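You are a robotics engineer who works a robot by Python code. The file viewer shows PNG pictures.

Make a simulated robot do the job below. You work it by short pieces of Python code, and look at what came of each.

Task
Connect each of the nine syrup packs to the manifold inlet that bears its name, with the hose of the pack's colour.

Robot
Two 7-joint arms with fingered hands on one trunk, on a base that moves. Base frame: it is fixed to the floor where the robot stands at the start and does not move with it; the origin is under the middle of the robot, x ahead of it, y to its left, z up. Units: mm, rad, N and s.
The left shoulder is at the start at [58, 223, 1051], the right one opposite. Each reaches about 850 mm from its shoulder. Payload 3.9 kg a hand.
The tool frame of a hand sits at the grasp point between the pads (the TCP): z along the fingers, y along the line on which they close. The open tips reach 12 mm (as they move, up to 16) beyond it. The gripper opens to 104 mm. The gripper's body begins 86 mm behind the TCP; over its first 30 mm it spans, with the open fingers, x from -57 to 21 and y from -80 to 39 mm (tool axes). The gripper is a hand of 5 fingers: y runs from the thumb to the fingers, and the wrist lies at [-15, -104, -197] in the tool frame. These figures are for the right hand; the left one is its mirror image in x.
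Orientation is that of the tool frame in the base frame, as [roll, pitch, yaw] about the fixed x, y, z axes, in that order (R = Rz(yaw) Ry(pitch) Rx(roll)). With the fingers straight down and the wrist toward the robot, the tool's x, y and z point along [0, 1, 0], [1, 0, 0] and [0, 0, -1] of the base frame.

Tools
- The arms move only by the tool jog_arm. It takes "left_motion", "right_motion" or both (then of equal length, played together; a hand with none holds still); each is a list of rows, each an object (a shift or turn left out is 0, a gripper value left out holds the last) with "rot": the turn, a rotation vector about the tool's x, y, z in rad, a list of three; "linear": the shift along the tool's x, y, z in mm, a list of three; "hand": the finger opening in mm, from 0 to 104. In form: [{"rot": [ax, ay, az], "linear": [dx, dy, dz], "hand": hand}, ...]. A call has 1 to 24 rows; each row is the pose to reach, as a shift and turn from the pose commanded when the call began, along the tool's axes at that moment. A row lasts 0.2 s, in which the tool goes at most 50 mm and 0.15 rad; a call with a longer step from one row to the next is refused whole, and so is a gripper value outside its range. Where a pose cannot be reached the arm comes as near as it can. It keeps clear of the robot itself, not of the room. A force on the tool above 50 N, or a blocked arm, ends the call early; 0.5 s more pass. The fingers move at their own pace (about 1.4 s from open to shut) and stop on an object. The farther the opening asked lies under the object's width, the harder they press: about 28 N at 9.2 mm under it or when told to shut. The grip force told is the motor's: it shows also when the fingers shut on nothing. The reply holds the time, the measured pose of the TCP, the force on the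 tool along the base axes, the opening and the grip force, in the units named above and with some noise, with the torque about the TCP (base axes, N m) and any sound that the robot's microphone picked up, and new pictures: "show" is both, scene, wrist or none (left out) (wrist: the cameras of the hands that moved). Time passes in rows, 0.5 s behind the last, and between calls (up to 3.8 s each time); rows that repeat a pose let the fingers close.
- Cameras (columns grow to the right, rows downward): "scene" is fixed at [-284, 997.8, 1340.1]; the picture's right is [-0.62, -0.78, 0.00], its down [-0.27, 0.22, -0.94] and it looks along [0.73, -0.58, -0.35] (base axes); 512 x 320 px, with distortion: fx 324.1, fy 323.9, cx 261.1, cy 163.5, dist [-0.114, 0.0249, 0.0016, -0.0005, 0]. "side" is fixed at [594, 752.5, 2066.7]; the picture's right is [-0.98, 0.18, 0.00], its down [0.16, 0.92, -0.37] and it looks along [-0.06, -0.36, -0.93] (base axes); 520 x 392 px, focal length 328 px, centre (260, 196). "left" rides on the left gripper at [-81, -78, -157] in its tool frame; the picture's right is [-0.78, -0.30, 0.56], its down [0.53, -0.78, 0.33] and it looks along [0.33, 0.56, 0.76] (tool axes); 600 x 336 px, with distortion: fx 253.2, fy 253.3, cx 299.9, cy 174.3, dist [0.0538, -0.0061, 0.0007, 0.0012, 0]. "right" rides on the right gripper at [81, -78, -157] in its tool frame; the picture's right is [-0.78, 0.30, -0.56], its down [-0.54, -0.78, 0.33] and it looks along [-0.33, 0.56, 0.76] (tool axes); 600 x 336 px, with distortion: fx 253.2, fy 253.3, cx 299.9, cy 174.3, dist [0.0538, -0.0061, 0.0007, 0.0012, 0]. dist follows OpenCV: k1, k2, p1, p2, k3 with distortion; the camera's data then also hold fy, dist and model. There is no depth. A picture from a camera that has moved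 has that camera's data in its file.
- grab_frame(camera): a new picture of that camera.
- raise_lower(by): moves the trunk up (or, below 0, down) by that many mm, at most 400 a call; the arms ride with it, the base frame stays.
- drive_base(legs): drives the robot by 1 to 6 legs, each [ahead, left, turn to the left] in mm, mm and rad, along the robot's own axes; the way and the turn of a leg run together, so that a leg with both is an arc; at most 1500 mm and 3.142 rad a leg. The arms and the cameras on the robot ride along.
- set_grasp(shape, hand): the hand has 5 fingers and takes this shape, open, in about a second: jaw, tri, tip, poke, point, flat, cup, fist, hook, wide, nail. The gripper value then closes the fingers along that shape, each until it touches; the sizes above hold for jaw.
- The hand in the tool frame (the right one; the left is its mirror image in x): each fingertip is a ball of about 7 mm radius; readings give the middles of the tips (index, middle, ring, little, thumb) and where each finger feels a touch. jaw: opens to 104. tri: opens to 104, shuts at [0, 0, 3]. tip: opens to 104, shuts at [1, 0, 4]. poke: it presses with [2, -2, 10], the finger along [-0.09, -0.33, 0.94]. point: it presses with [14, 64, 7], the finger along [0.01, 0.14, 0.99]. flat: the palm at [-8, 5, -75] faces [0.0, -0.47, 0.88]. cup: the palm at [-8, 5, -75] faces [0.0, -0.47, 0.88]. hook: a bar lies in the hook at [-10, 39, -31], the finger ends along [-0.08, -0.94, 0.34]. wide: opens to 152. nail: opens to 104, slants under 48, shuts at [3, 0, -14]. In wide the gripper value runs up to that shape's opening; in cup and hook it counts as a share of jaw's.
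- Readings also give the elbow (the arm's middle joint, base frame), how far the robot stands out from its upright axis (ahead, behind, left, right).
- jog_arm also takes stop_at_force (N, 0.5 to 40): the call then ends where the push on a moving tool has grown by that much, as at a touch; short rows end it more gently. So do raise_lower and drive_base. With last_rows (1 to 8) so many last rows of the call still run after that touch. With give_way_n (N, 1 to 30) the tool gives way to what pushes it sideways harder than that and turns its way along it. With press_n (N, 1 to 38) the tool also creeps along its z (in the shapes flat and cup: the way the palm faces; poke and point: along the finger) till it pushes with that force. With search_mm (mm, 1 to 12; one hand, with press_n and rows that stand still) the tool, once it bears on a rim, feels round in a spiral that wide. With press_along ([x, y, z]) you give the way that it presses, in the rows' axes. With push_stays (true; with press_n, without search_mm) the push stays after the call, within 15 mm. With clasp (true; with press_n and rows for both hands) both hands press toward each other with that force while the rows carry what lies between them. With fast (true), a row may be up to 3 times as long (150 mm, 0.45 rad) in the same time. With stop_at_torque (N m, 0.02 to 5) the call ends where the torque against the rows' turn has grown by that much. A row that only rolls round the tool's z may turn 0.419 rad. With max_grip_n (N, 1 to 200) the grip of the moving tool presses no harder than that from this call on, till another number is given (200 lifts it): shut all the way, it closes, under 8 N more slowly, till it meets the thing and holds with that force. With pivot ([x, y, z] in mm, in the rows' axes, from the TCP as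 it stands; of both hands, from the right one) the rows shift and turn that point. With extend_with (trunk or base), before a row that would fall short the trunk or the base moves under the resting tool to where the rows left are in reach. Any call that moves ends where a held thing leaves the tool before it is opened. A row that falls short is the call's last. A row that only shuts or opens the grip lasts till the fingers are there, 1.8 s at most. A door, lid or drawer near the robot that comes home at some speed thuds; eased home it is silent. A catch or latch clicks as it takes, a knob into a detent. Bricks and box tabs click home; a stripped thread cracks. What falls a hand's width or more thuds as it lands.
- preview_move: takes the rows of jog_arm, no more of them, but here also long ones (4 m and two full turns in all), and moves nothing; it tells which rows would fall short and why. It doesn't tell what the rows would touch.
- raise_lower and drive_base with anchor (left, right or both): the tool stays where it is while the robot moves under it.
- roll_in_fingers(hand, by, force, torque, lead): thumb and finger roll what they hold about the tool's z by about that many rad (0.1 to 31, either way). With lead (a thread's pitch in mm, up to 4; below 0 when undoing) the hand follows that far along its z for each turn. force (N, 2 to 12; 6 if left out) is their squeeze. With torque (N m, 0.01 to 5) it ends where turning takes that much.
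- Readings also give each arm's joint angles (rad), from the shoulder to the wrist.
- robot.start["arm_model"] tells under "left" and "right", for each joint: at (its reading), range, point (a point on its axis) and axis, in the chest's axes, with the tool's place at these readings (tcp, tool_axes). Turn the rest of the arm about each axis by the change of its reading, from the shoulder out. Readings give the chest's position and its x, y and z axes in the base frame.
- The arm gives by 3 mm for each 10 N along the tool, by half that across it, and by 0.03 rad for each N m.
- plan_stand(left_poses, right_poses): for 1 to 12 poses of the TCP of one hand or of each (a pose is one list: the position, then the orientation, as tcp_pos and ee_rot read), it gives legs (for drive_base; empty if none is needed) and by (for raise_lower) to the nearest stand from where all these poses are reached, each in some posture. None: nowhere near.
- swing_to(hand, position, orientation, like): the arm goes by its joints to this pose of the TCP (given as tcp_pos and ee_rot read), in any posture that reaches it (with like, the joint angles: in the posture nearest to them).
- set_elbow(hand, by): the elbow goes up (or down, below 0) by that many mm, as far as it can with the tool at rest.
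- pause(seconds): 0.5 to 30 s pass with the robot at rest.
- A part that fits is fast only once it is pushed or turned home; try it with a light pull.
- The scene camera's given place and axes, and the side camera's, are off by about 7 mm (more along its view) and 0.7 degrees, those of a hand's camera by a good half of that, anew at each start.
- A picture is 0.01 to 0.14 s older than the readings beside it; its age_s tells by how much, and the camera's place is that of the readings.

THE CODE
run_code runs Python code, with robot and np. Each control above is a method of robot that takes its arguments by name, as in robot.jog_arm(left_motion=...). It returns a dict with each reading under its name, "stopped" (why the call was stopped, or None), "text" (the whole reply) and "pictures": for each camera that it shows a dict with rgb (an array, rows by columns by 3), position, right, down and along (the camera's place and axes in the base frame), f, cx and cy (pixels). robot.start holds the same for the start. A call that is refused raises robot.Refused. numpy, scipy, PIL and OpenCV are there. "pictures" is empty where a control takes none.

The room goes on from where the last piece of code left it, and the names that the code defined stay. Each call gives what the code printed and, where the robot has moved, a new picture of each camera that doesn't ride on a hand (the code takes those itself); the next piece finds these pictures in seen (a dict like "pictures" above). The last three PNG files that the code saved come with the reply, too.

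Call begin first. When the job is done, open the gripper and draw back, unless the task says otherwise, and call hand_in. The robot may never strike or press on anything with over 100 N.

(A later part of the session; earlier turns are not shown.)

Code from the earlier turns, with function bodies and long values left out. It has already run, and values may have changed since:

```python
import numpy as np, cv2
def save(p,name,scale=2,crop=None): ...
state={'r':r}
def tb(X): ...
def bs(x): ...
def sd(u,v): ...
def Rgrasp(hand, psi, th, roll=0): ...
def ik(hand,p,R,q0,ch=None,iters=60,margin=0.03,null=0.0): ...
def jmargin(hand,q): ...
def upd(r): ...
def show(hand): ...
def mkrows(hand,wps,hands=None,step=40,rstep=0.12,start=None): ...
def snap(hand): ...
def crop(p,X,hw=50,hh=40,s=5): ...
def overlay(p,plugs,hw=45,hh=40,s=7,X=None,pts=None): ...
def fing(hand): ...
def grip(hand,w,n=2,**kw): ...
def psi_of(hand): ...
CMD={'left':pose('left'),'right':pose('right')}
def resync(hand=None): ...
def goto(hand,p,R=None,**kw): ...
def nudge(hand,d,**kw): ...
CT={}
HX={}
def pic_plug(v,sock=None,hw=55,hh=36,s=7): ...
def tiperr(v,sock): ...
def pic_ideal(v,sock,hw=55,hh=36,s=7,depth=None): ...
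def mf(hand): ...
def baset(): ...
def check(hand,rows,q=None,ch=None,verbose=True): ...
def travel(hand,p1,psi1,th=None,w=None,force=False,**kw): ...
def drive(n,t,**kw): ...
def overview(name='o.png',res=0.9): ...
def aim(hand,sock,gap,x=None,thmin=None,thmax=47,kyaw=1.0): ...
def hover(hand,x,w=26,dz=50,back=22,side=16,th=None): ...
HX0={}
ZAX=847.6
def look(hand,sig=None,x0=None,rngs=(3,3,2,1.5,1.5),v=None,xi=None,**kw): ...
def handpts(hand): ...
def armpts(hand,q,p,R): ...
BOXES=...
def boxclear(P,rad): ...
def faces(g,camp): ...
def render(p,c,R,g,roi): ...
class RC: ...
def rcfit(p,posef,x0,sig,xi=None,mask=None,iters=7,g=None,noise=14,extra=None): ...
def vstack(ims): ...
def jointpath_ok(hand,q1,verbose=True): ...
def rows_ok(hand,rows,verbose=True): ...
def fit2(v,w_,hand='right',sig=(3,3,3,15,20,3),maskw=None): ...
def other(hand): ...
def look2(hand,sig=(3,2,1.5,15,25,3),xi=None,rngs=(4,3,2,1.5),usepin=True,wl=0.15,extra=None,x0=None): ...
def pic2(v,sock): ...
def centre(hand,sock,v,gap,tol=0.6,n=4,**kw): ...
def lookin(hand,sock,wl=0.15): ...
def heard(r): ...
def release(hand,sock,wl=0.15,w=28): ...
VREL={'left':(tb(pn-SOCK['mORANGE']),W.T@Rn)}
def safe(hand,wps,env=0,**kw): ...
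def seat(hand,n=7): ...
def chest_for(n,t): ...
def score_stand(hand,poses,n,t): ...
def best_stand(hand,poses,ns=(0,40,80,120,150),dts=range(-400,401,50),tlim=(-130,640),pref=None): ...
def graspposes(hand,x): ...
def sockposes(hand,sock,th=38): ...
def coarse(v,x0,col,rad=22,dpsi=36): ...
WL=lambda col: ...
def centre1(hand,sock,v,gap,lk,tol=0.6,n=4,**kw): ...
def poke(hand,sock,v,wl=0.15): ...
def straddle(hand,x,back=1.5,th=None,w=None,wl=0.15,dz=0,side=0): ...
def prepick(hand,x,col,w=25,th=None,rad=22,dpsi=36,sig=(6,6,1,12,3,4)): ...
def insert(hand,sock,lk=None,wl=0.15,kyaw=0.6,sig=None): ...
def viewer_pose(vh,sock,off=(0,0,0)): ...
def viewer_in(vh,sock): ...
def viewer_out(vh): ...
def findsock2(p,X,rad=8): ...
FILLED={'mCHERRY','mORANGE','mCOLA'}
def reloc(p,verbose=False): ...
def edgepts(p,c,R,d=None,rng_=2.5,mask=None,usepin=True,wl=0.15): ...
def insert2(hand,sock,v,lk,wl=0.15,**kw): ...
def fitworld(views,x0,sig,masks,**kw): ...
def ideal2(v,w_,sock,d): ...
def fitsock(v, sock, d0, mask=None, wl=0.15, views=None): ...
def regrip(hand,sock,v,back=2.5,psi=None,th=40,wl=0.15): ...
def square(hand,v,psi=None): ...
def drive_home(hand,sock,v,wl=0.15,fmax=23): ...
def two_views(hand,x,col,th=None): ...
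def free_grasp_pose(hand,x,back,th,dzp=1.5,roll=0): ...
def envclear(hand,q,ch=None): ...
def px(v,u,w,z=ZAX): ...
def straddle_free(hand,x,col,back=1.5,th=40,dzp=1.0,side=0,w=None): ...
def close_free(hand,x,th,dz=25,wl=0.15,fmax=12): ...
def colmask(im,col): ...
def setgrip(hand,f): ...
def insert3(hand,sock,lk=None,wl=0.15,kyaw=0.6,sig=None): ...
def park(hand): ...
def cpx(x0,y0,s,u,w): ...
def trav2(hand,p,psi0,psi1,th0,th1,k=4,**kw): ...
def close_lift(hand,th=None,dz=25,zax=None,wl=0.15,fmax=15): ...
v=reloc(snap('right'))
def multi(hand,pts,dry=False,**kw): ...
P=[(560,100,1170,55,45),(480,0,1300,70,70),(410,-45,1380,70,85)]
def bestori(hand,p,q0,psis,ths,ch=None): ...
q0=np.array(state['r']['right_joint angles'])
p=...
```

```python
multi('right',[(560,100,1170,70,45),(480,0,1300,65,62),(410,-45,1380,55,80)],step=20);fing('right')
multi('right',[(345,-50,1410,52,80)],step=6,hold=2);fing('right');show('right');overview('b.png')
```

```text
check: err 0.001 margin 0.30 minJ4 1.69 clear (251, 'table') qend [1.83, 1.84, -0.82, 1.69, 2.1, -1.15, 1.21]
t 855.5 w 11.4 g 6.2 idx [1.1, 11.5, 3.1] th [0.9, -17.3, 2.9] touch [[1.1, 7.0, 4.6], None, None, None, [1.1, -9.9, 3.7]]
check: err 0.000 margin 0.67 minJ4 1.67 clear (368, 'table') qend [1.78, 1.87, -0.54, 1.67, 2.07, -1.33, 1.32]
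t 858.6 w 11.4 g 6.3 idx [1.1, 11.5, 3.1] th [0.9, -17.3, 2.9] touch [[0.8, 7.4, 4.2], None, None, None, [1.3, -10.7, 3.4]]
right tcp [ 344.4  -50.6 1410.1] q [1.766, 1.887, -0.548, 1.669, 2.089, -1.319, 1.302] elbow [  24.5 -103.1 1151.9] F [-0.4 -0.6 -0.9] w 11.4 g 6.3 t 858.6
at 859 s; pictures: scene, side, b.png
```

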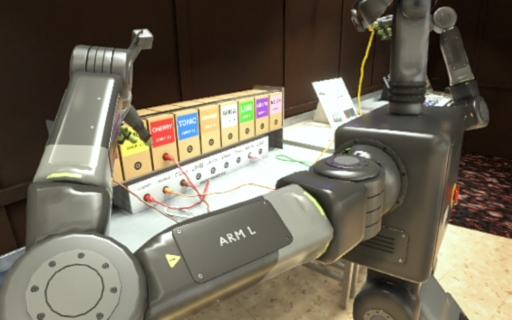

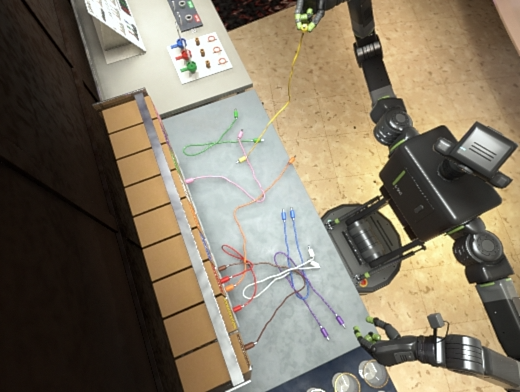

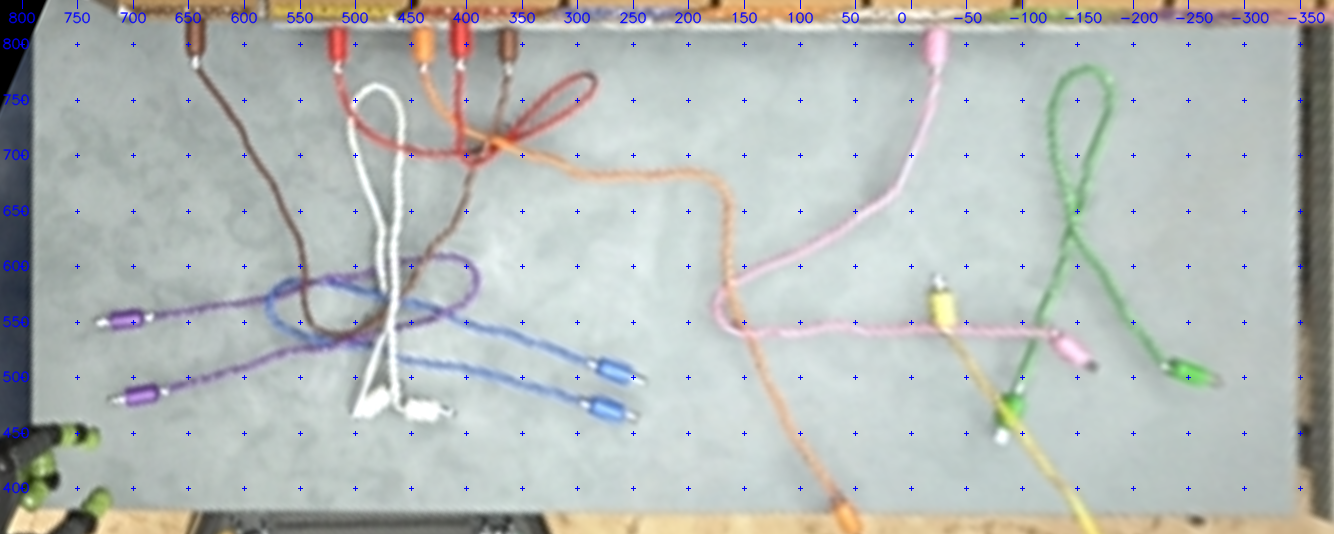

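```python
for n in (40,80,120,150):
    print(n,[round(score_stand('right',sockposes('right','pLEMON',th),n,t),2) for th in (38,45) for t in (560,640,700,760)])
print(BOXES); print(tb(np.array([-284,997.8,1340.1])));show('left')
```

```text
40 [-1, -1, np.float64(-0.16), np.float64(0.13), -1, -1, np.float64(0.15), np.float64(0.27)]
80 [-1, np.float64(0.18), np.float64(0.27), np.float64(0.28), -1, np.float64(0.27), np.float64(0.26), np.float64(0.31)]
120 [np.float64(0.05), np.float64(0.25), np.float64(0.22), np.float64(0.2), np.float64(0.12), np.float64(0.22), np.float64(0.21), np.float64(0.19)]
150 [np.float64(0.16), np.float64(0.17), np.float64(0.2), np.float64(0.18), np.float64(0.14), np.float64(0.14), np.float64(0.18), np.float64(0.16)]
{'table': ([378, -350, 0], [1100, 790, 865]), 'rack': ([780, -260, 0], [1100, 720, 1040]), 'rack2': ([812, -260, 0], [1100, 720, 1135]), 'glass': ([380, 795, 0], [1100, 1500, 860]), 'rtable': ([380, -1500, 0], [1100, -360, 880]), 'bottles': ([450, -1500, 0], [1100, -430, 1010])}
[ -53.5 1036.1 1340.1]
left tcp [ 502.8  709.9 1168.6] q [1.58, 1.386, -0.934, 2.046, 1.696, -1.192, 1.127] elbow [ 163.9  981.9 1155.8] F [ 0.9  0.1 -0.2] w 23.0 g 0.0 t 858.6
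at 859 s; pictures: none, as the robot has not moved
```

```python
multi('right',[(420,100,1380,70,70),(480,220,1280,80,55),(540,300,1180,80,45)],step=15);fing('right')
drive(100,640,stop_at_force=6);fing('right')
travel('right',bs([600,530,1080]),45,th=42,step=15,hold=1);show('right');overview('b.png');save(snap('right'),'a.png',2)
```

```text
check: err 0.000 margin 0.40 minJ4 1.72 clear (241, 'table') qend [1.54, 1.03, -0.86, 2.11, 1.37, -1.29, 1.55]
t 867.8 w 11.4 g 6.5 idx [1.1, 11.5, 3.1] th [0.9, -17.3, 2.9] touch [[1.5, 7.0, 3.4], None, None, None, [0.9, -9.2, 3.4]]
base [101.1 639.5   0. ] 1.45
t 872.5 w 11.4 g 6.4 idx [1.1, 11.5, 3.1] th [0.9, -17.3, 2.9] touch [[0.9, 6.7, 4.1], None, None, None, [1.4, -10.0, 3.3]]
right tcp [ 599.6  531.2 1079.5] q [1.513, 0.747, -1.169, 2.239, 0.742, -1.752, 2.311] elbow [ 389.2  215.6 1123.1] F [-0.2  0.5 -0.3] w 11.5 g 6.4 t 875.5
at 875 s; pictures: scene, side, b.png, a.png
```

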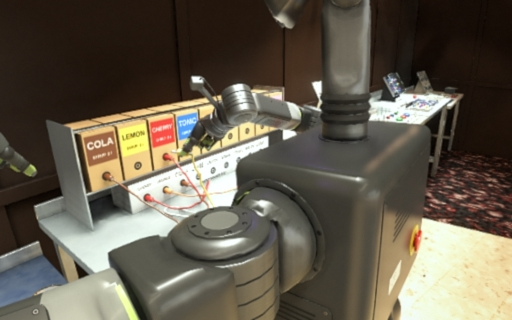

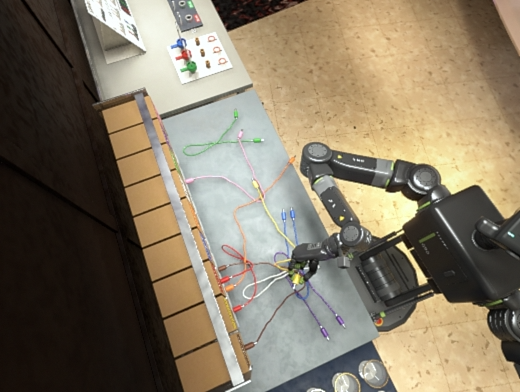

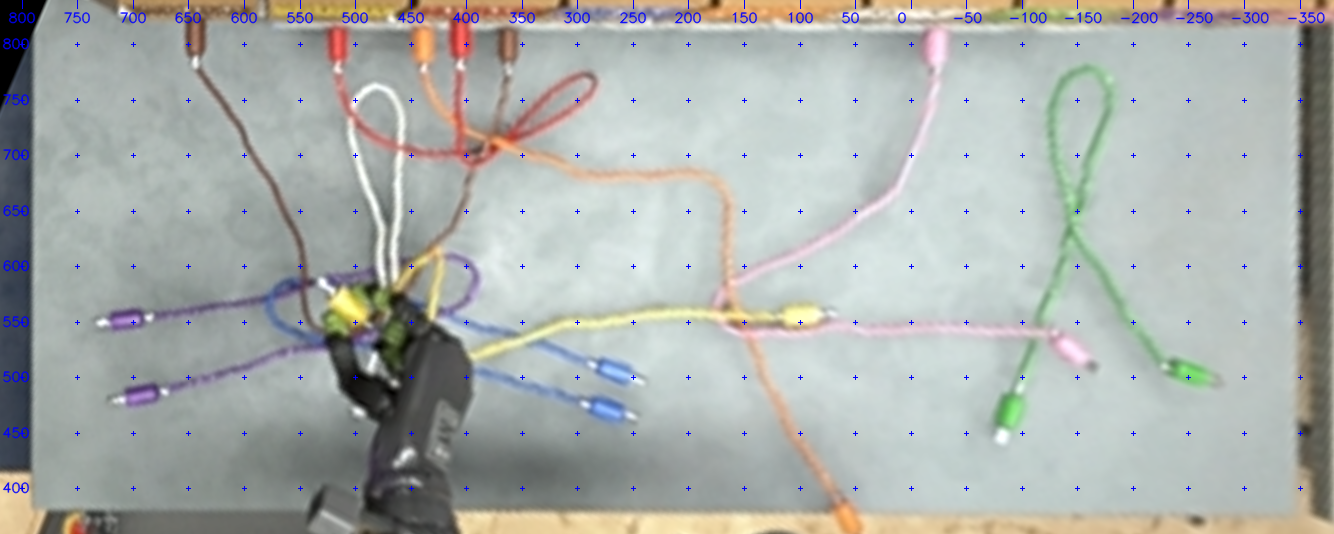

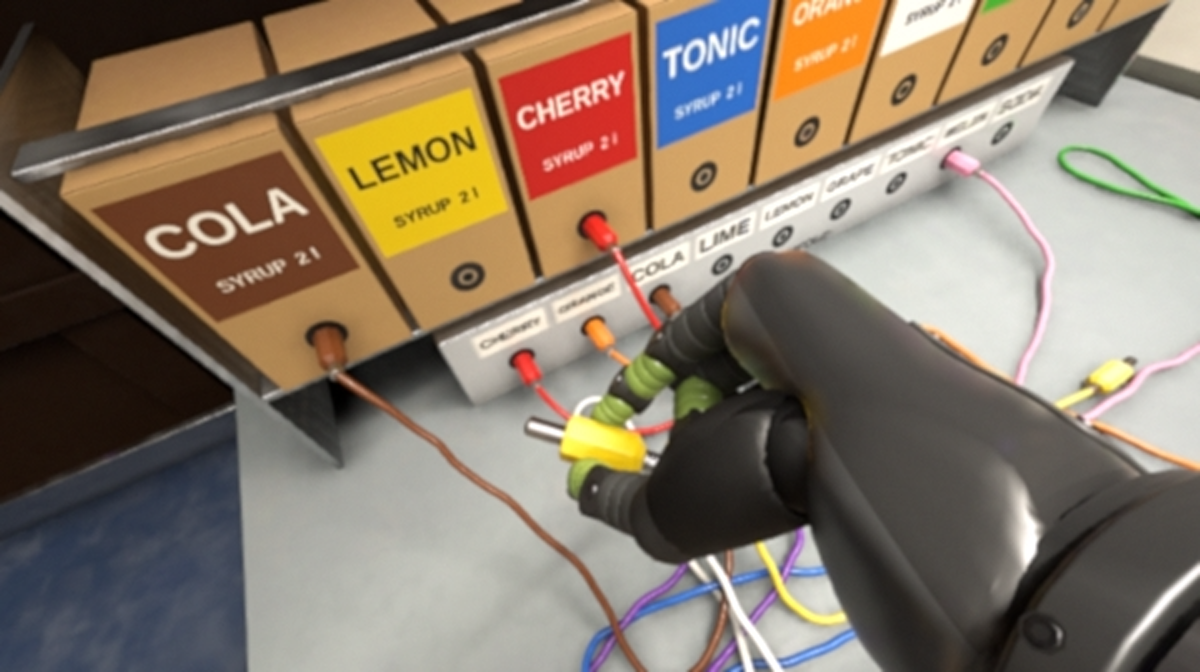

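```python
travel('right',bs([660,500,925]),25,th=42,step=15,hold=1);fing('right')
v0=look('right',sig=(3,2,0.5,8,4,2))
grip('right',4,3,max_grip_n=15);fing('right');upd(robot.pause(seconds=0.6));fing('right')
nudge('right',[0,0,1],hold=2);fing('right')
v1=look('right',sig=(3,2,0.5,8,4,2))
save(np.hstack([overlay(z,[z['plug']],60,50,5) for z in (v0,v1)]),'a.png',1)
```

```text
t 878.5 w 11.5 g 5.7 idx [1.1, 11.5, 3.1] th [0.9, -15.1, 3.1] touch [[0.9, 7.1, 3.6], None, None, None, [0.3, -9.1, 3.1]]
ns 2 inhand [ 1.7  1.4 -1.7 -1.1  2.   0.1] fit 0.12 97 | tip [689.8 515.6 922.6] yaw 23.9 pitch 3.8
t 879.3 w 11.5 g 6.3 idx [1.1, 11.5, 3.1] th [0.9, -15.1, 3.1] touch [[0.5, 7.0, 3.8], None, None, None, [1.0, -9.8, 3.0]]
t 879.9 w 11.5 g 6.6 idx [1.1, 11.5, 3.1] th [0.9, -15.1, 3.1] touch [[0.9, 6.8, 3.5], None, None, None, [0.5, -10.5, 3.2]]
t 880.6 w 11.5 g 6.5 idx [1.1, 11.5, 3.1] th [0.9, -15.1, 3.1] touch [[1.2, 7.4, 4.5], None, None, None, [1.1, -9.4, 2.8]]
ns 2 inhand [ 1.8  1.2 -1.8 -0.8  2.1  0. ] fit 0.13 100 | tip [690.1 515.1 924.6] yaw 24.3 pitch 3.9
at 881 s; pictures: scene, side, a.png
```

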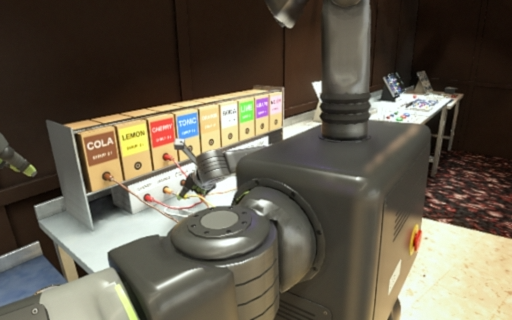

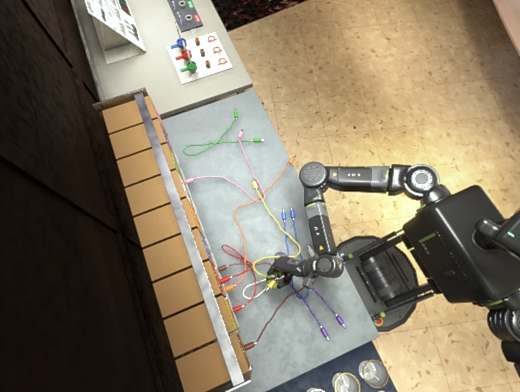

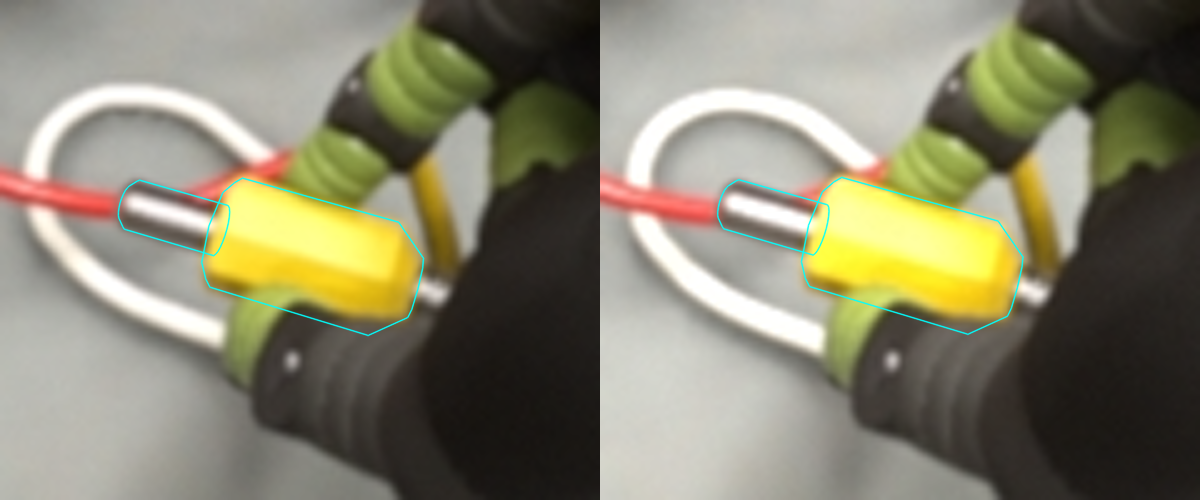

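```python
def start_in(hand,sock,lk=None,wl=0.15,kyaw=0.6,sig=None,keepx0=False):
    lk=lk or look;kw=dict(wl=wl)
    if sig:kw['sig']=sig
    HX0[hand]=HX[hand].copy();HX0[hand][5]=0
    thm=36 if sock[0]=='m' else 32
    p,R=aim(hand,sock,12,kyaw=kyaw,thmin=thm);p2,_=aim(hand,sock,-18,kyaw=kyaw,thmin=thm)
    ok,q=check(hand,mkrows(hand,[(p,R),(p2,R)],step=20,start=CMD[hand]))
    if q[3]<0.2 or jmargin(hand,q)<0.04: raise RuntimeError('reach')
    goto(hand,p,R,step=10,hold=1)
    v=lk(hand,**kw);v=centre1(hand,sock,v,5,lk,**kw);ims=[pic2(v,sock) if 'w' in v else pic_plug(v,sock)]
    v,ok=poke(hand,sock,v,wl);ims.append(pic_plug(v,sock));save(vstack(ims),'a.png',1)
    return v,ok
travel('right',bs([690,535,1000]),8,th=40,step=15)
v,ok=start_in('right','pLEMON');print(ok)
```

```text
check: err 0.000 margin 0.03 minJ4 0.93 clear (33, 'rack') qend [1.6, 0.07, -1.5, 0.93, 0.62, -1.75, 2.58]
ns 3 inhand [ 1.6  1.7 -1.9 -0.8  6.5 -0.3] fit 0.23 93 | tip [804.5 543.7 998.6] yaw -0.2 pitch 4.6
  err [12.7 -0.  -4.4]
ns 3 inhand [ 1.5  1.7 -1.9 -2.   4.1 -0.4] fit 0.22 86 | tip [811.9 542.6 992.4] yaw -1.4 pitch 2.2
  err [5.3 1.1 1.8]
ns 3 inhand [ 1.5  1.8 -1.9 -2.   3.9 -0.4] fit 0.19 84 | tip [812.4 544.3 993.6] yaw -1.5 pitch 2.1
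  err [ 4.9 -0.6  0.7]
ns 3 inhand [ 1.5  1.7 -1.9 -1.8  4.2 -0.3] fit 0.21 85 | tip [813.1 543.4 995.2] yaw -1.3 pitch 2.3
  err [ 4.2  0.3 -1. ]
ns 3 inhand [ 1.6  1.7 -1.9 -1.9  4.  -0.3] fit 0.21 86 | tip [812.1 544.2 994.1] yaw -1.3 pitch 2.2
STOPPED: stopped in row 10 (right hand): the force on the tool changed by as much as was asked; the commanded pose now lies on the row's line, as far along as the tool got
right tcp [787.1 544.1 996.3] q [1.562, 0.113, -1.459, 1.054, 0.578, -1.808, 2.609] elbow [ 460.6  407.4 1127.6] F [-2.7 -0.1 -0.7] w 11.3 g 8.9 t 891.4
ns 2 inhand [ 1.   2.1 -2.  -4.9  4.1 -0.3] fit 0.14 52 | tip [816.7 543.1 993.8] yaw -4.2 pitch 2.2
tip err [0.5 0.6 0.4] centre err [29.6 -1.5  1.5]
False
at 892 s; pictures: scene, side, a.png
```

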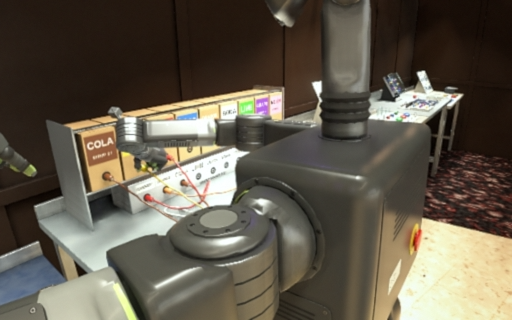

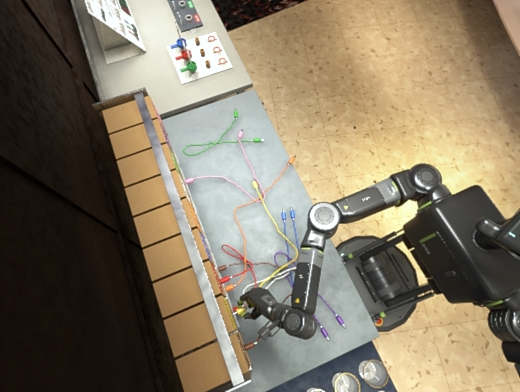

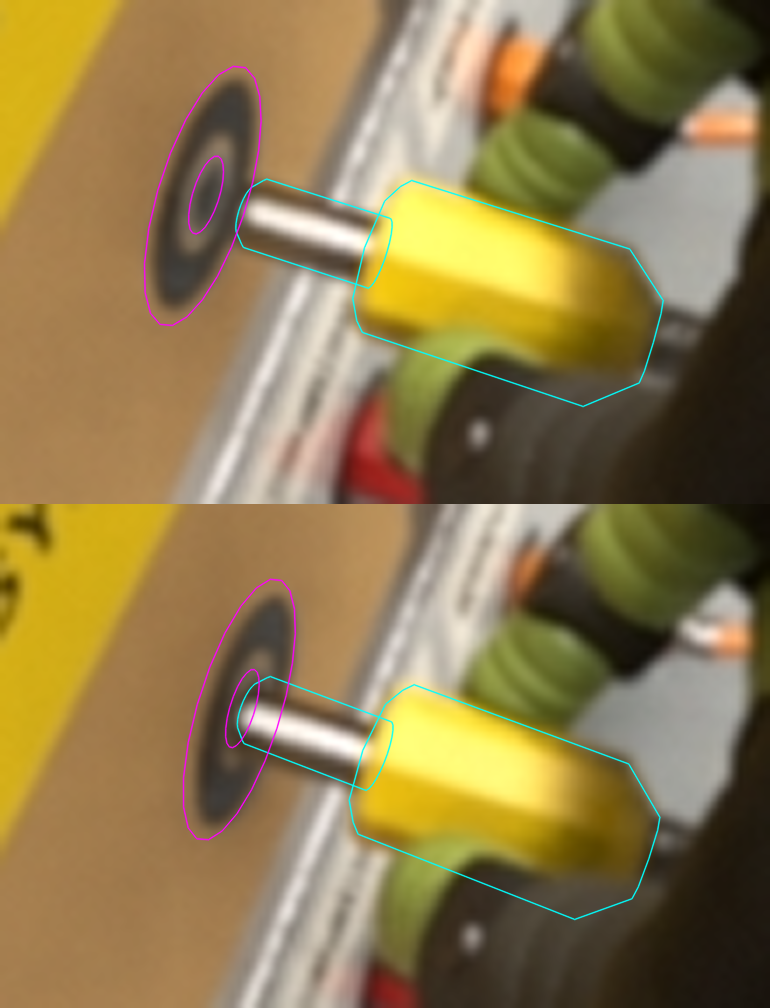

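```python
nudge('right',[-6,0,0],step=3,hold=1)
print(VREL['left'][0]);p,R=viewer_pose('left','pLEMON');print(tb(p),tb(p+R@CT['left'][0]))
P_,rr=armpts('left',ik('left',p,R,np.array(state['r']['left_joint angles']))[0],p,R);print(np.round(tb(P_)).astype(int).tolist())
```

```text
[-180.2  178.2   51.4]
[ 637.   721.9 1045.6] [ 719.4  799.2 1202.2]
[[644, 725, 1027], [628, 713, 1062], [660, 758, 1028], [637, 774, 1035], [623, 788, 1039], [653, 798, 1057], [631, 752, 1094], [640, 792, 1101], [639, 817, 1132], [638, 838, 1169], [637, 866, 1216], [725, 804, 1218], [685, 823, 1197], [401, 1032, 1123], [440, 1005, 1139], [479, 977, 1154], [519, 949, 1170], [558, 921, 1186], [597, 894, 1201], [636, 866, 1217], [233, 930, 1138], [317, 981, 1131]]
at 893 s; pictures: scene, side
```

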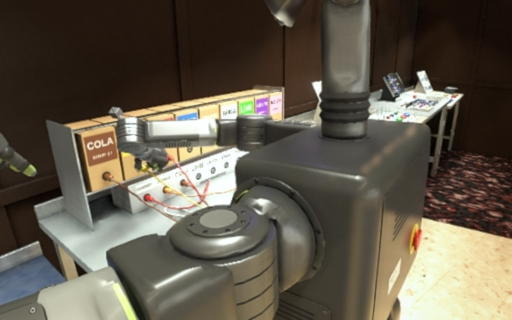

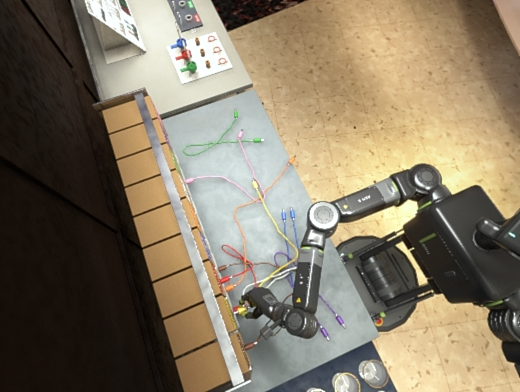

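```python
viewer_in('left','pLEMON')
v=look2('right');print(tiperr(v,'pLEMON'));save(pic2(v,'pLEMON'),'a.png',1)
```

```text
left tcp [ 636.9  721.6 1047.6] q [1.559, 0.59, -1.201, 1.353, 1.808, -1.503, 1.812] elbow [ 398.6 1036.1 1132.9] F [ 0.9 -0.2  0.2] w 23.0 g 0.0 t 897.2
ns 3 1 inhand [ 1.5  1.6 -2.5  0.8  9.2 -0.1] fit 0.21 [91, 42] sdp 1.5 | tip [812.7 545.  995.5] yaw 1.3 pitch 7.4
[ 4.6 -1.3 -1.3]
at 897 s; pictures: scene, side, a.png
```

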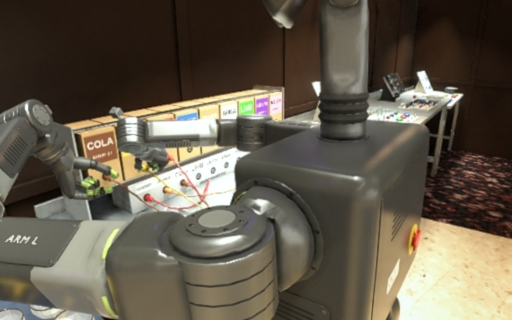

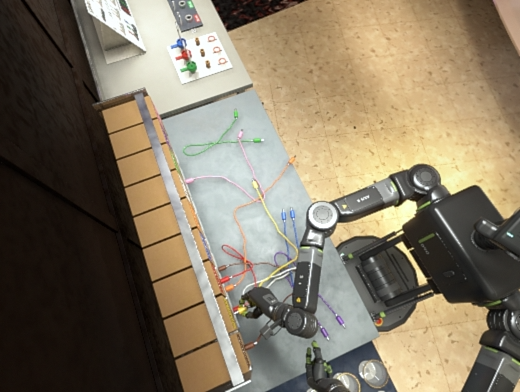

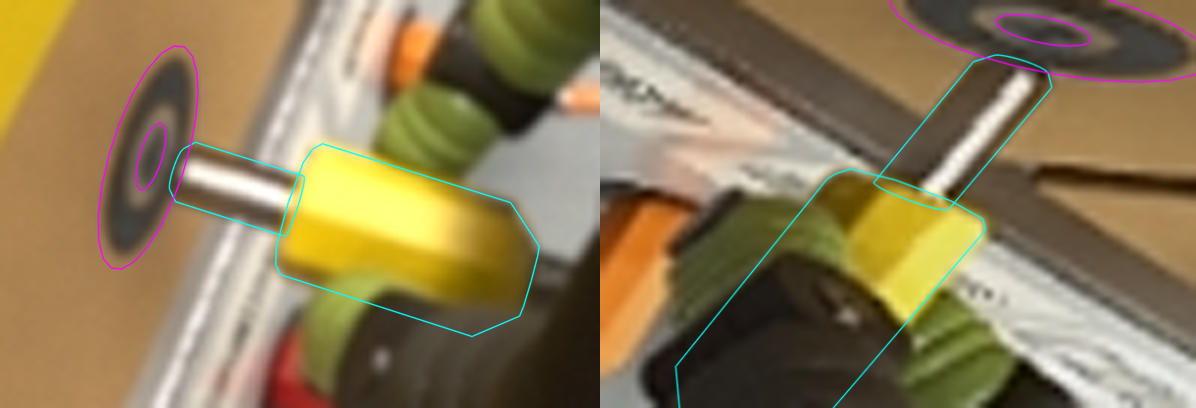

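```python
v=centre1('right','pLEMON',v,4.5,look2);ims=[pic2(v,'pLEMON')];HX0['right'][2]=HX['right'][2]
v,ok=poke('right','pLEMON',v);ims.append(pic_plug(v,'pLEMON'));save(vstack(ims),'a.png',1);print(ok)
```

```text
err [ 4.6 -1.3 -1.3]
ns 3 1 inhand [ 1.6  1.4 -2.9  1.1  9.7 -0. ] fit 0.17 [91, 44] sdp 1.5 | tip [812.9 544.2 995.6] yaw 1.7 pitch 7.8
  err [ 4.3 -0.5 -1.4]
ns 3 1 inhand [ 1.3  1.6 -2.4  0.7  8.8 -0.1] fit 0.19 [89, 47] sdp 1.4 | tip [811.6 543.2 992.9] yaw 1.3 pitch 7.0
  err [5.6 0.5 1.4]
ns 3 1 inhand [ 1.7  1.5 -2.5  1.5 10.5  0.5] fit 0.21 [91, 44] sdp 1.6 | tip [813.7 543.4 995. ] yaw 2.1 pitch 8.6
  err [ 3.5  0.3 -0.8]
  !! off target 3.6 0.001
ns 3 1 inhand [ 1.4  1.6 -2.2  1.   9.7  0.3] fit 0.17 [89, 41] sdp 1.6 | tip [813.2 542.8 994.5] yaw 1.5 pitch 7.8
right tcp [788.6 542.  993.5] q [1.562, 0.11, -1.452, 1.049, 0.569, -1.808, 2.604] elbow [ 460.7  409.  1126.2] F [-0.6  0.  -1.8] w 12.2 g 7.3 t 902.3
ns 2 inhand [ 0.9  1.2 -2.3 -2.2 10.1  0.3] fit 0.07 52 | tip [819.3 542.8 994.5] yaw -1.6 pitch 8.2
tip err [-2.1  0.9 -0.3] centre err [26.8  0.1  3.8]
True
at 902 s; pictures: scene, side, a.png
```

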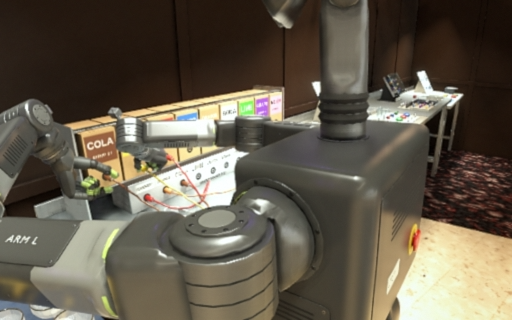

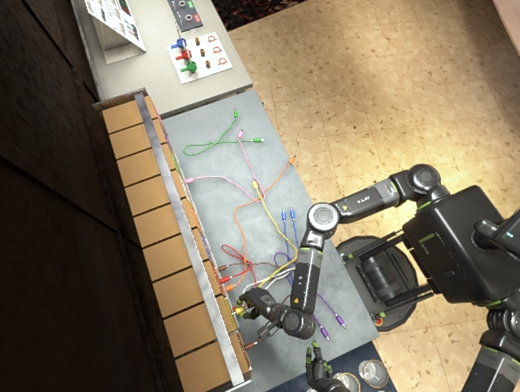

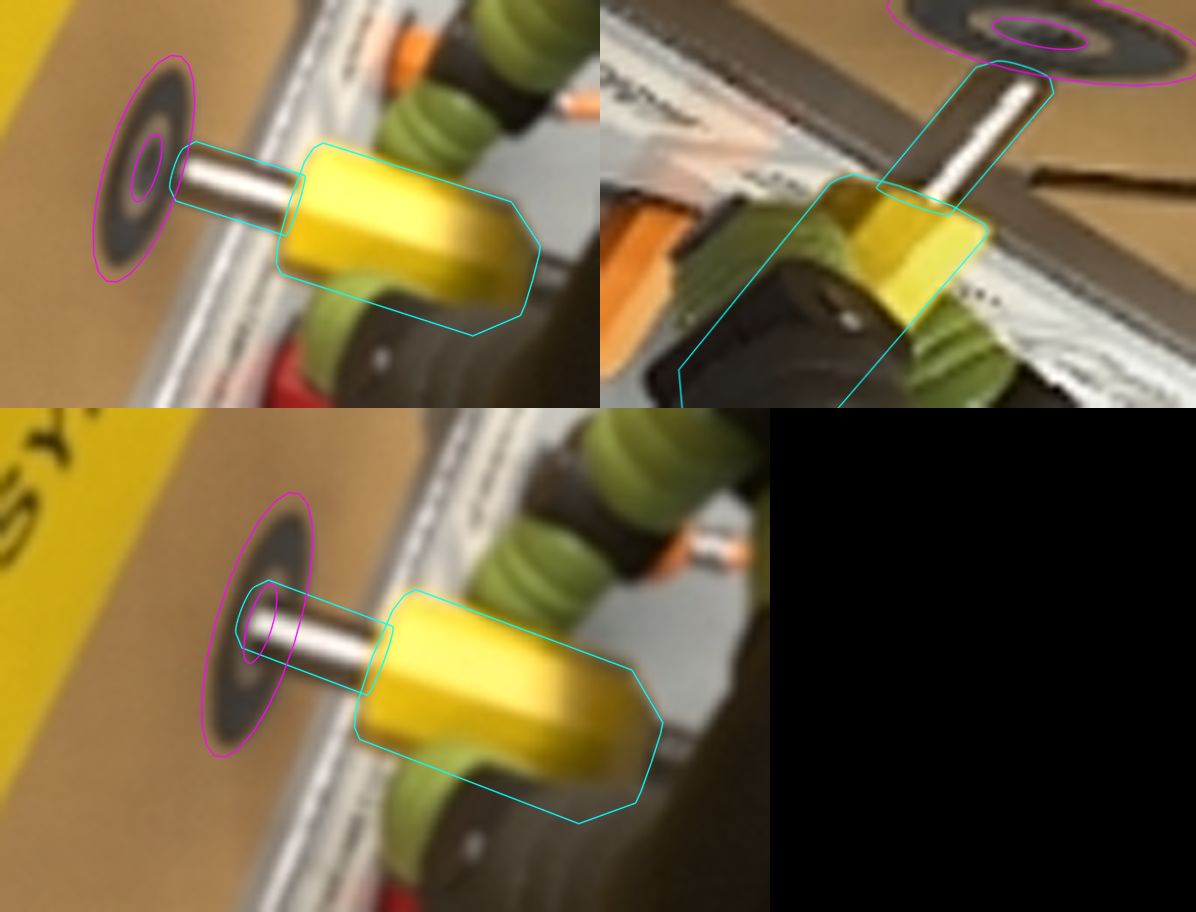

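```python
v,snapd=drive_home('right','pLEMON',v);print(snapd);show('right');fing('right');save(pic_ideal(v,'pLEMON'),'a.png',1)
```

```text
in: inhand [ 0.6  0.8 -2.4  4.1  5.4 -0.4] fit 0.34 52 centre err [25.1  2.5  1.5] yaw 4.7 pitch 3.6 F [-1.7 -0.4 -0.8] g 6.9
  !! off target 4.8 0.007
  in: inhand [ 2.3 -1.  -2.5  5.6  0.1  0.6] fit 0.31 62 centre err [23.4  2.7 -0.9] yaw 5.9 pitch -1.8 F [-2.9 -1.8 -1.1] g 14.5
  !! off target 7.2 0.014
  in: inhand [ 5.  -2.  -2.3  7.8  4.7  0.8] fit 0.17 63 centre err [19.8  2.9  0.8] yaw 7.7 pitch 2.4 F [-4.5 -5.  -2.1] g 15.3
  !! off target 4.7 0.008
  in: inhand [ 4.  -0.7 -2.2  0.5  5.7 -0.2] fit 0.11 55 centre err [19.8 -0.5  1.2] yaw -2.1 pitch 3.5 F [-1.  -2.7 -1.5] g 15.2
  !! off target 5.1 0.008
  in: inhand [ 2.8 -0.6 -2.2 -0.9  2.7 -0.4] fit 0.07 52 centre err [20.1 -1.   0. ] yaw -3.5 pitch 0.3 F [-6.7 -2.8 -2.1] g 15.1
     tips x 5.0 3.6
  !! off target 5.4 0.006
  in: inhand [ 1.9 -0.5 -2.2  1.5  3.9 -0.1] fit 0.16 52 centre err [19.3 -0.2  0.5] yaw -1.2 pitch 1.5 F [-10.6  -2.6  -1.2] g 15.2
     tips x 5.0 2.8
  !! off target 6.8 0.008
  in: inhand [ 2.  -0.3 -2.2  3.4  5.1 -0.1] fit 0.2 53 centre err [18.1  0.5  0.8] yaw 0.8 pitch 2.7 F [-12.4  -2.3  -2.6] g 15.2
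     tips x 5.0 2.8
  in: inhand [ 0.4 -0.2 -2.1  1.6  7.8  0.4] fit 0.07 51 centre err [16.7 -0.4  1.8] yaw -1.0 pitch 5.4 F [-15.4  -3.2  -3.1] g 14.8
     tips x 5.0 2.8
  in: inhand [-1.1  0.2 -2.2 -0.   4.7  0.5] fit 0.12 48 centre err [17.  -1.1  0.8] yaw -2.5 pitch 2.1 F [-15.1  -2.9  -3.6] g 15.1
     tips x 5.0 2.8
!! force or slip limit
False
right tcp [799.6 544.1 997.6] q [1.576, 0.019, -1.44, 0.862, 0.56, -1.784, 2.571] elbow [ 460.4  436.2 1127.9] F [-14.9  -3.6  -4.4] w 13.1 g 15.1 t 915.8
t 915.8 w 13.1 g 15.1 idx [5.0, 11.5, 3.4] th [2.8, -14.4, 2.1] touch [[4.8, 8.1, 5.0], None, None, None, [3.0, -8.7, 2.5]]
at 916 s; pictures: scene, side, a.png
```

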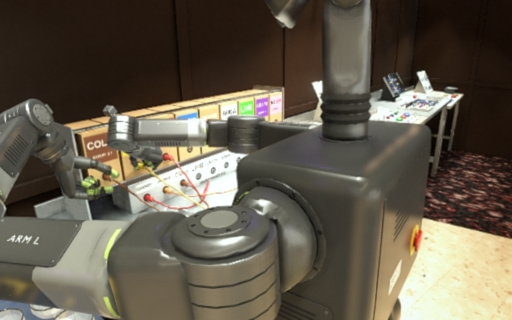

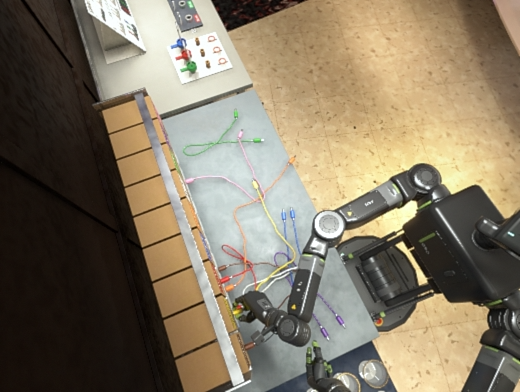

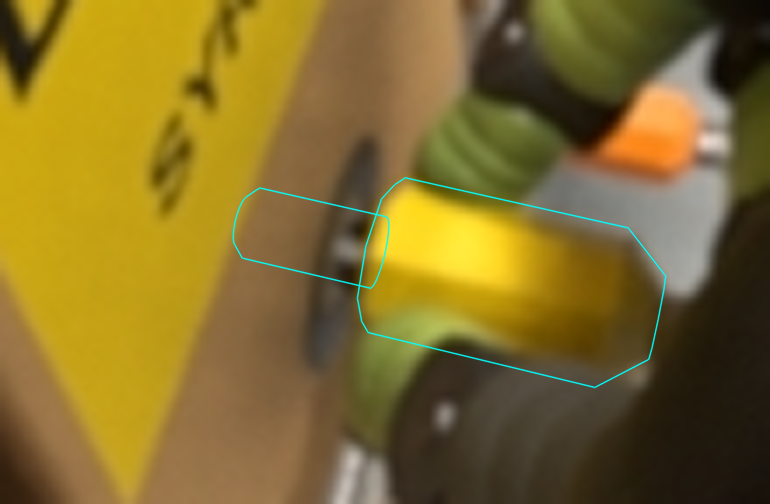

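```python
def ease(hand):
    for i in range(8):
        f=mf(hand)
        if f[0]>-2.5:break
        nudge(hand,[-2.5 if f[0]<-6 else -1.2,*np.clip(0.25*f[1:],-.8,.8)],step=1,hold=3)
def redo(hand,sock,d0,fg=18,wl=0.15,th=40):
    ease(hand);grip(hand,26,2,max_grip_n=fg);resync(hand);upd(robot.pause(seconds=0.5))
    v=reloc(snap(hand));x=fitsock(v,sock,d0,wl=wl);im=[overlay(v,[v['plug']],55,36,7)]
    v=regrip(hand,sock,v,th=th,wl=wl);v,snapd=drive_home(hand,sock,v,wl);print('snap',snapd);im.append(pic_ideal(v,sock));save(vstack(im),'a.png',1)
    return v,snapd
v,snapd=redo('right','pLEMON',17)
```

```text
!! off target 3.7 0.006
  !! off target 4.3 0.007
  !! off target 5.6 0.007
in socket: dist [17.  -0.   0.  -1.4  1.7  9.4] (0.07333231960714623, 43)
regrip move [-2.5  1.9  1. ]
regrip move [0.3 1.5 0.5]
t 927.0 w 13.4 g 18.3 idx [0.9, 13.9, 3.6] th [0.6, -11.0, 1.8] touch [[0.6, 10.4, 3.3], None, None, None, [0.0, -6.5, 3.2]]
  in: inhand [ 3.1 -2.5 -2.3  4.5  1.5 -0.4] fit 0.22 56 centre err [17.4  0.9  0.4] yaw 1.4 pitch 1.8 F [0.2 0.  0.1] g 18.3
  in: inhand [ 3.  -2.5 -2.3  4.4  1.5 -0.3] fit 0.21 57 centre err [17.4  0.8  0.4] yaw 1.4 pitch 1.8 F [0.2 0.  0.1] g 18.3
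  in: inhand [ 1.9 -2.6 -2.3  1.3 -3.8  0.1] fit 0.07 55 centre err [17.6 -0.4 -1.3] yaw -1.9 pitch -3.7 F [-5.6 -0.7  0.2] g 18.0
     tips x 0.4 -1.2
  !! off target 4.0 0.008
  in: inhand [ 1.2 -2.5 -2.3  4.2  0.6 -0.6] fit 0.27 52 centre err [17.   0.7 -0. ] yaw 1.0 pitch 0.6 F [-12.   -0.9  -0.1] g 18.2
     tips x 0.4 -1.2
  >> heard: snap
  in: inhand [ 1.6 -2.6 -2.3  2.9  0.4 -0.2] fit 0.08 54 centre err [13.8  0.2 -0.1] yaw -0.2 pitch 0.3 F [-9.2 -0.4  0.2] g 17.7
     tips x 0.4 -1.2
snap True
at 931 s; pictures: scene, side, a.png
```

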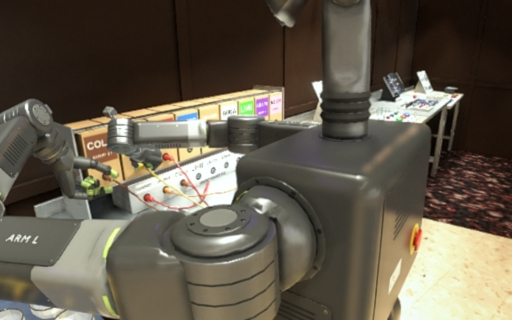

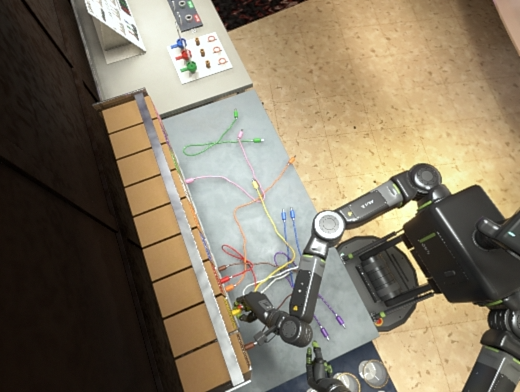

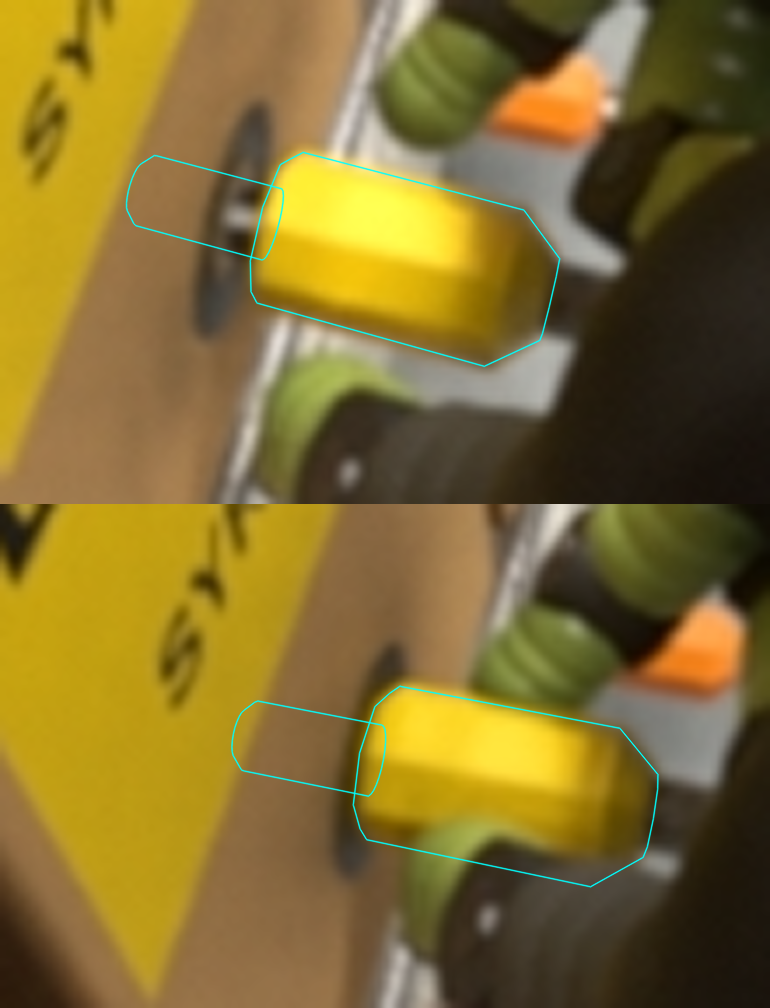

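```python
FILLED.add('pLEMON');viewer_out('left')
v,done=release('right','pLEMON');print(done);save(pic_ideal(v,'pLEMON'),'a.png',1)
def park(hand):
    b=baset();s=1 if hand=='left' else -1
    p=tb(CMD[hand][0])
    if p[2]<935: goto(hand,bs([min(p[0],740),p[1],940]),step=30);p=tb(CMD[hand][0])
    if abs(psi_of(hand))<45:
        travel(hand,bs([min(p[0],700),p[1],p[2]+15]),-s*50);p=tb(CMD[hand][0])
    if p[2]<1030: travel(hand,bs([min(p[0],670),p[1],1040]),-s*80)
    return travel(hand,bs([b[0]+430,b[1]+s*270,1170]),-s*80)
park('right');show('right');overview('b.png')
```

```text
in: inhand [ 5.7 -2.4 -2.2  4.3  1.7 -0.1] fit 0.12 59 centre err [13.4  0.3  0.5] yaw 1.4 pitch 1.9 F [ 3.3 -1.4  0.3] g 18.5
pull test [ 3.3 -1.4  0.3] held
t 943.6 w 27.1 g 0.0 idx [-0.1, 21.1, 3.8] th [-0.5, -21.7, 3.2] touch None
True
right tcp [ 529.9  366.7 1169.2] q [1.663, 1.464, -1.019, 2.063, 1.726, -1.173, 1.114] elbow [ 191.3   95.8 1161.1] F [-0.5  0.7  0. ] w 27.1 g 0.0 t 951.2
at 951 s; pictures: scene, side, a.png, b.png
```

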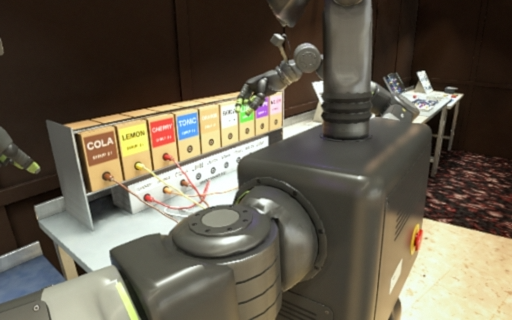

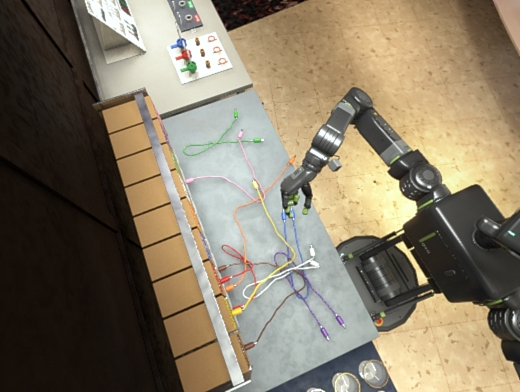

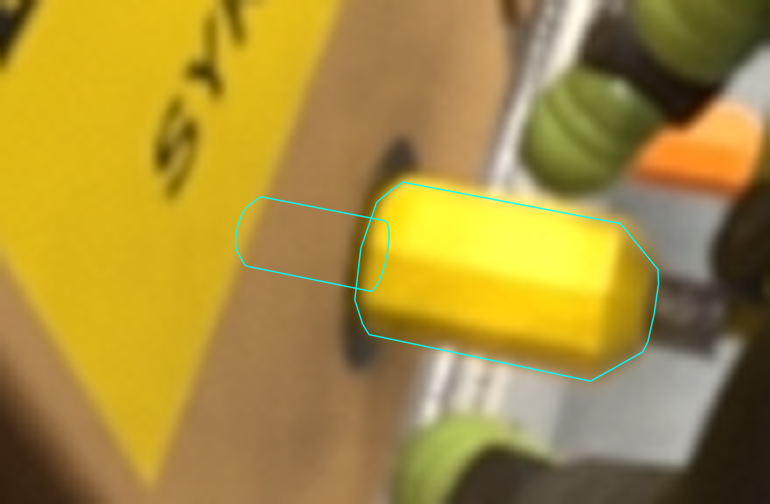

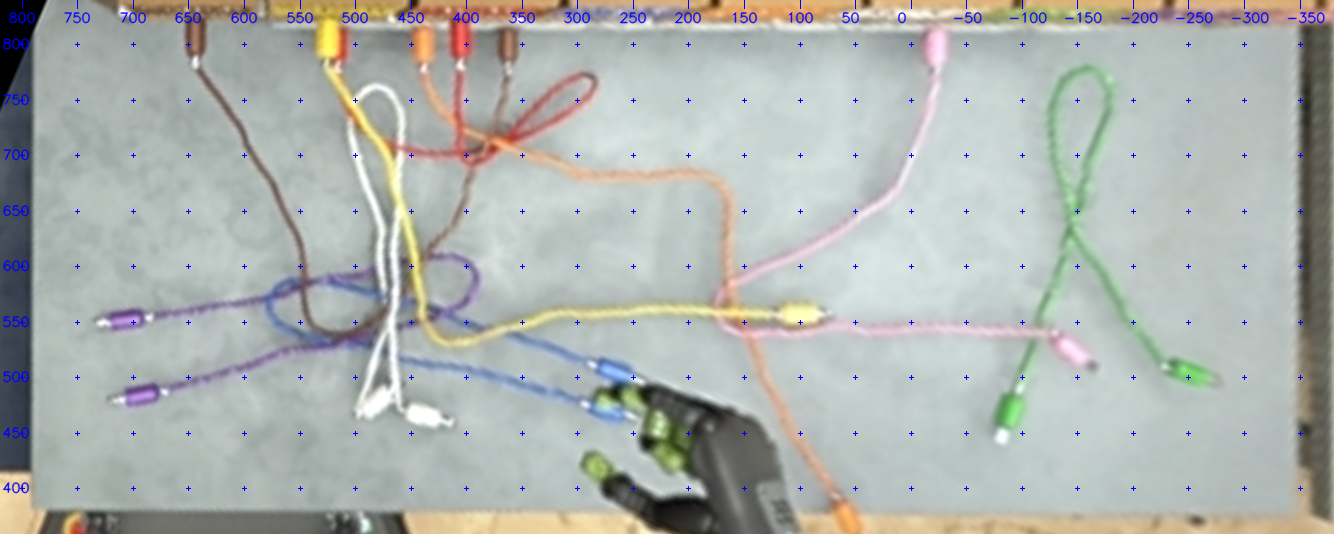

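```python
x=np.array([557,102,ZAX,-90,0,0.])
st=best_stand('left',graspposes('left',x)+sockposes('left','mLEMON'));drive(*st)
v=reloc(hover('left',x,w=25,side=26));x=coarse(v,x,'yellow')
x,im=two_views('left',x,'yellow');save(im,'a.png',1)
```

```text
[(0.3, 120, 17), (0.3, 80, 17), (np.float64(0.28), 80, 67), (0.3, 120, -33), (0.3, 80, -33)]
base [115.7  14.8   0. ] 1.1
left tcp [532.1 126.  902. ] q [1.0, 1.105, -1.236, 2.255, 0.754, -0.733, 1.538] elbow [ 269.7  525.2 1053.3] F [ 1.2  0.3 -1.1] w 23.0 g 0.0 t 959.0
coarse [  0.7 562.  111.5 -86. ]
left tcp [534.9 134.3 903.2] q [0.972, 1.114, -1.21, 2.278, 0.686, -0.778, 1.627] elbow [ 267.4  524.1 1054.8] F [-0.2 -0.2  0.4] w 23.0 g 0.0 t 959.7
plug [561.6 109.8 849.5 -89.4  -0.9  -1.7] [  0.2 200. ] sd [0.2 0.3 0.5 0.6 1.4 3.8]
at 962 s; pictures: scene, side, a.png
```

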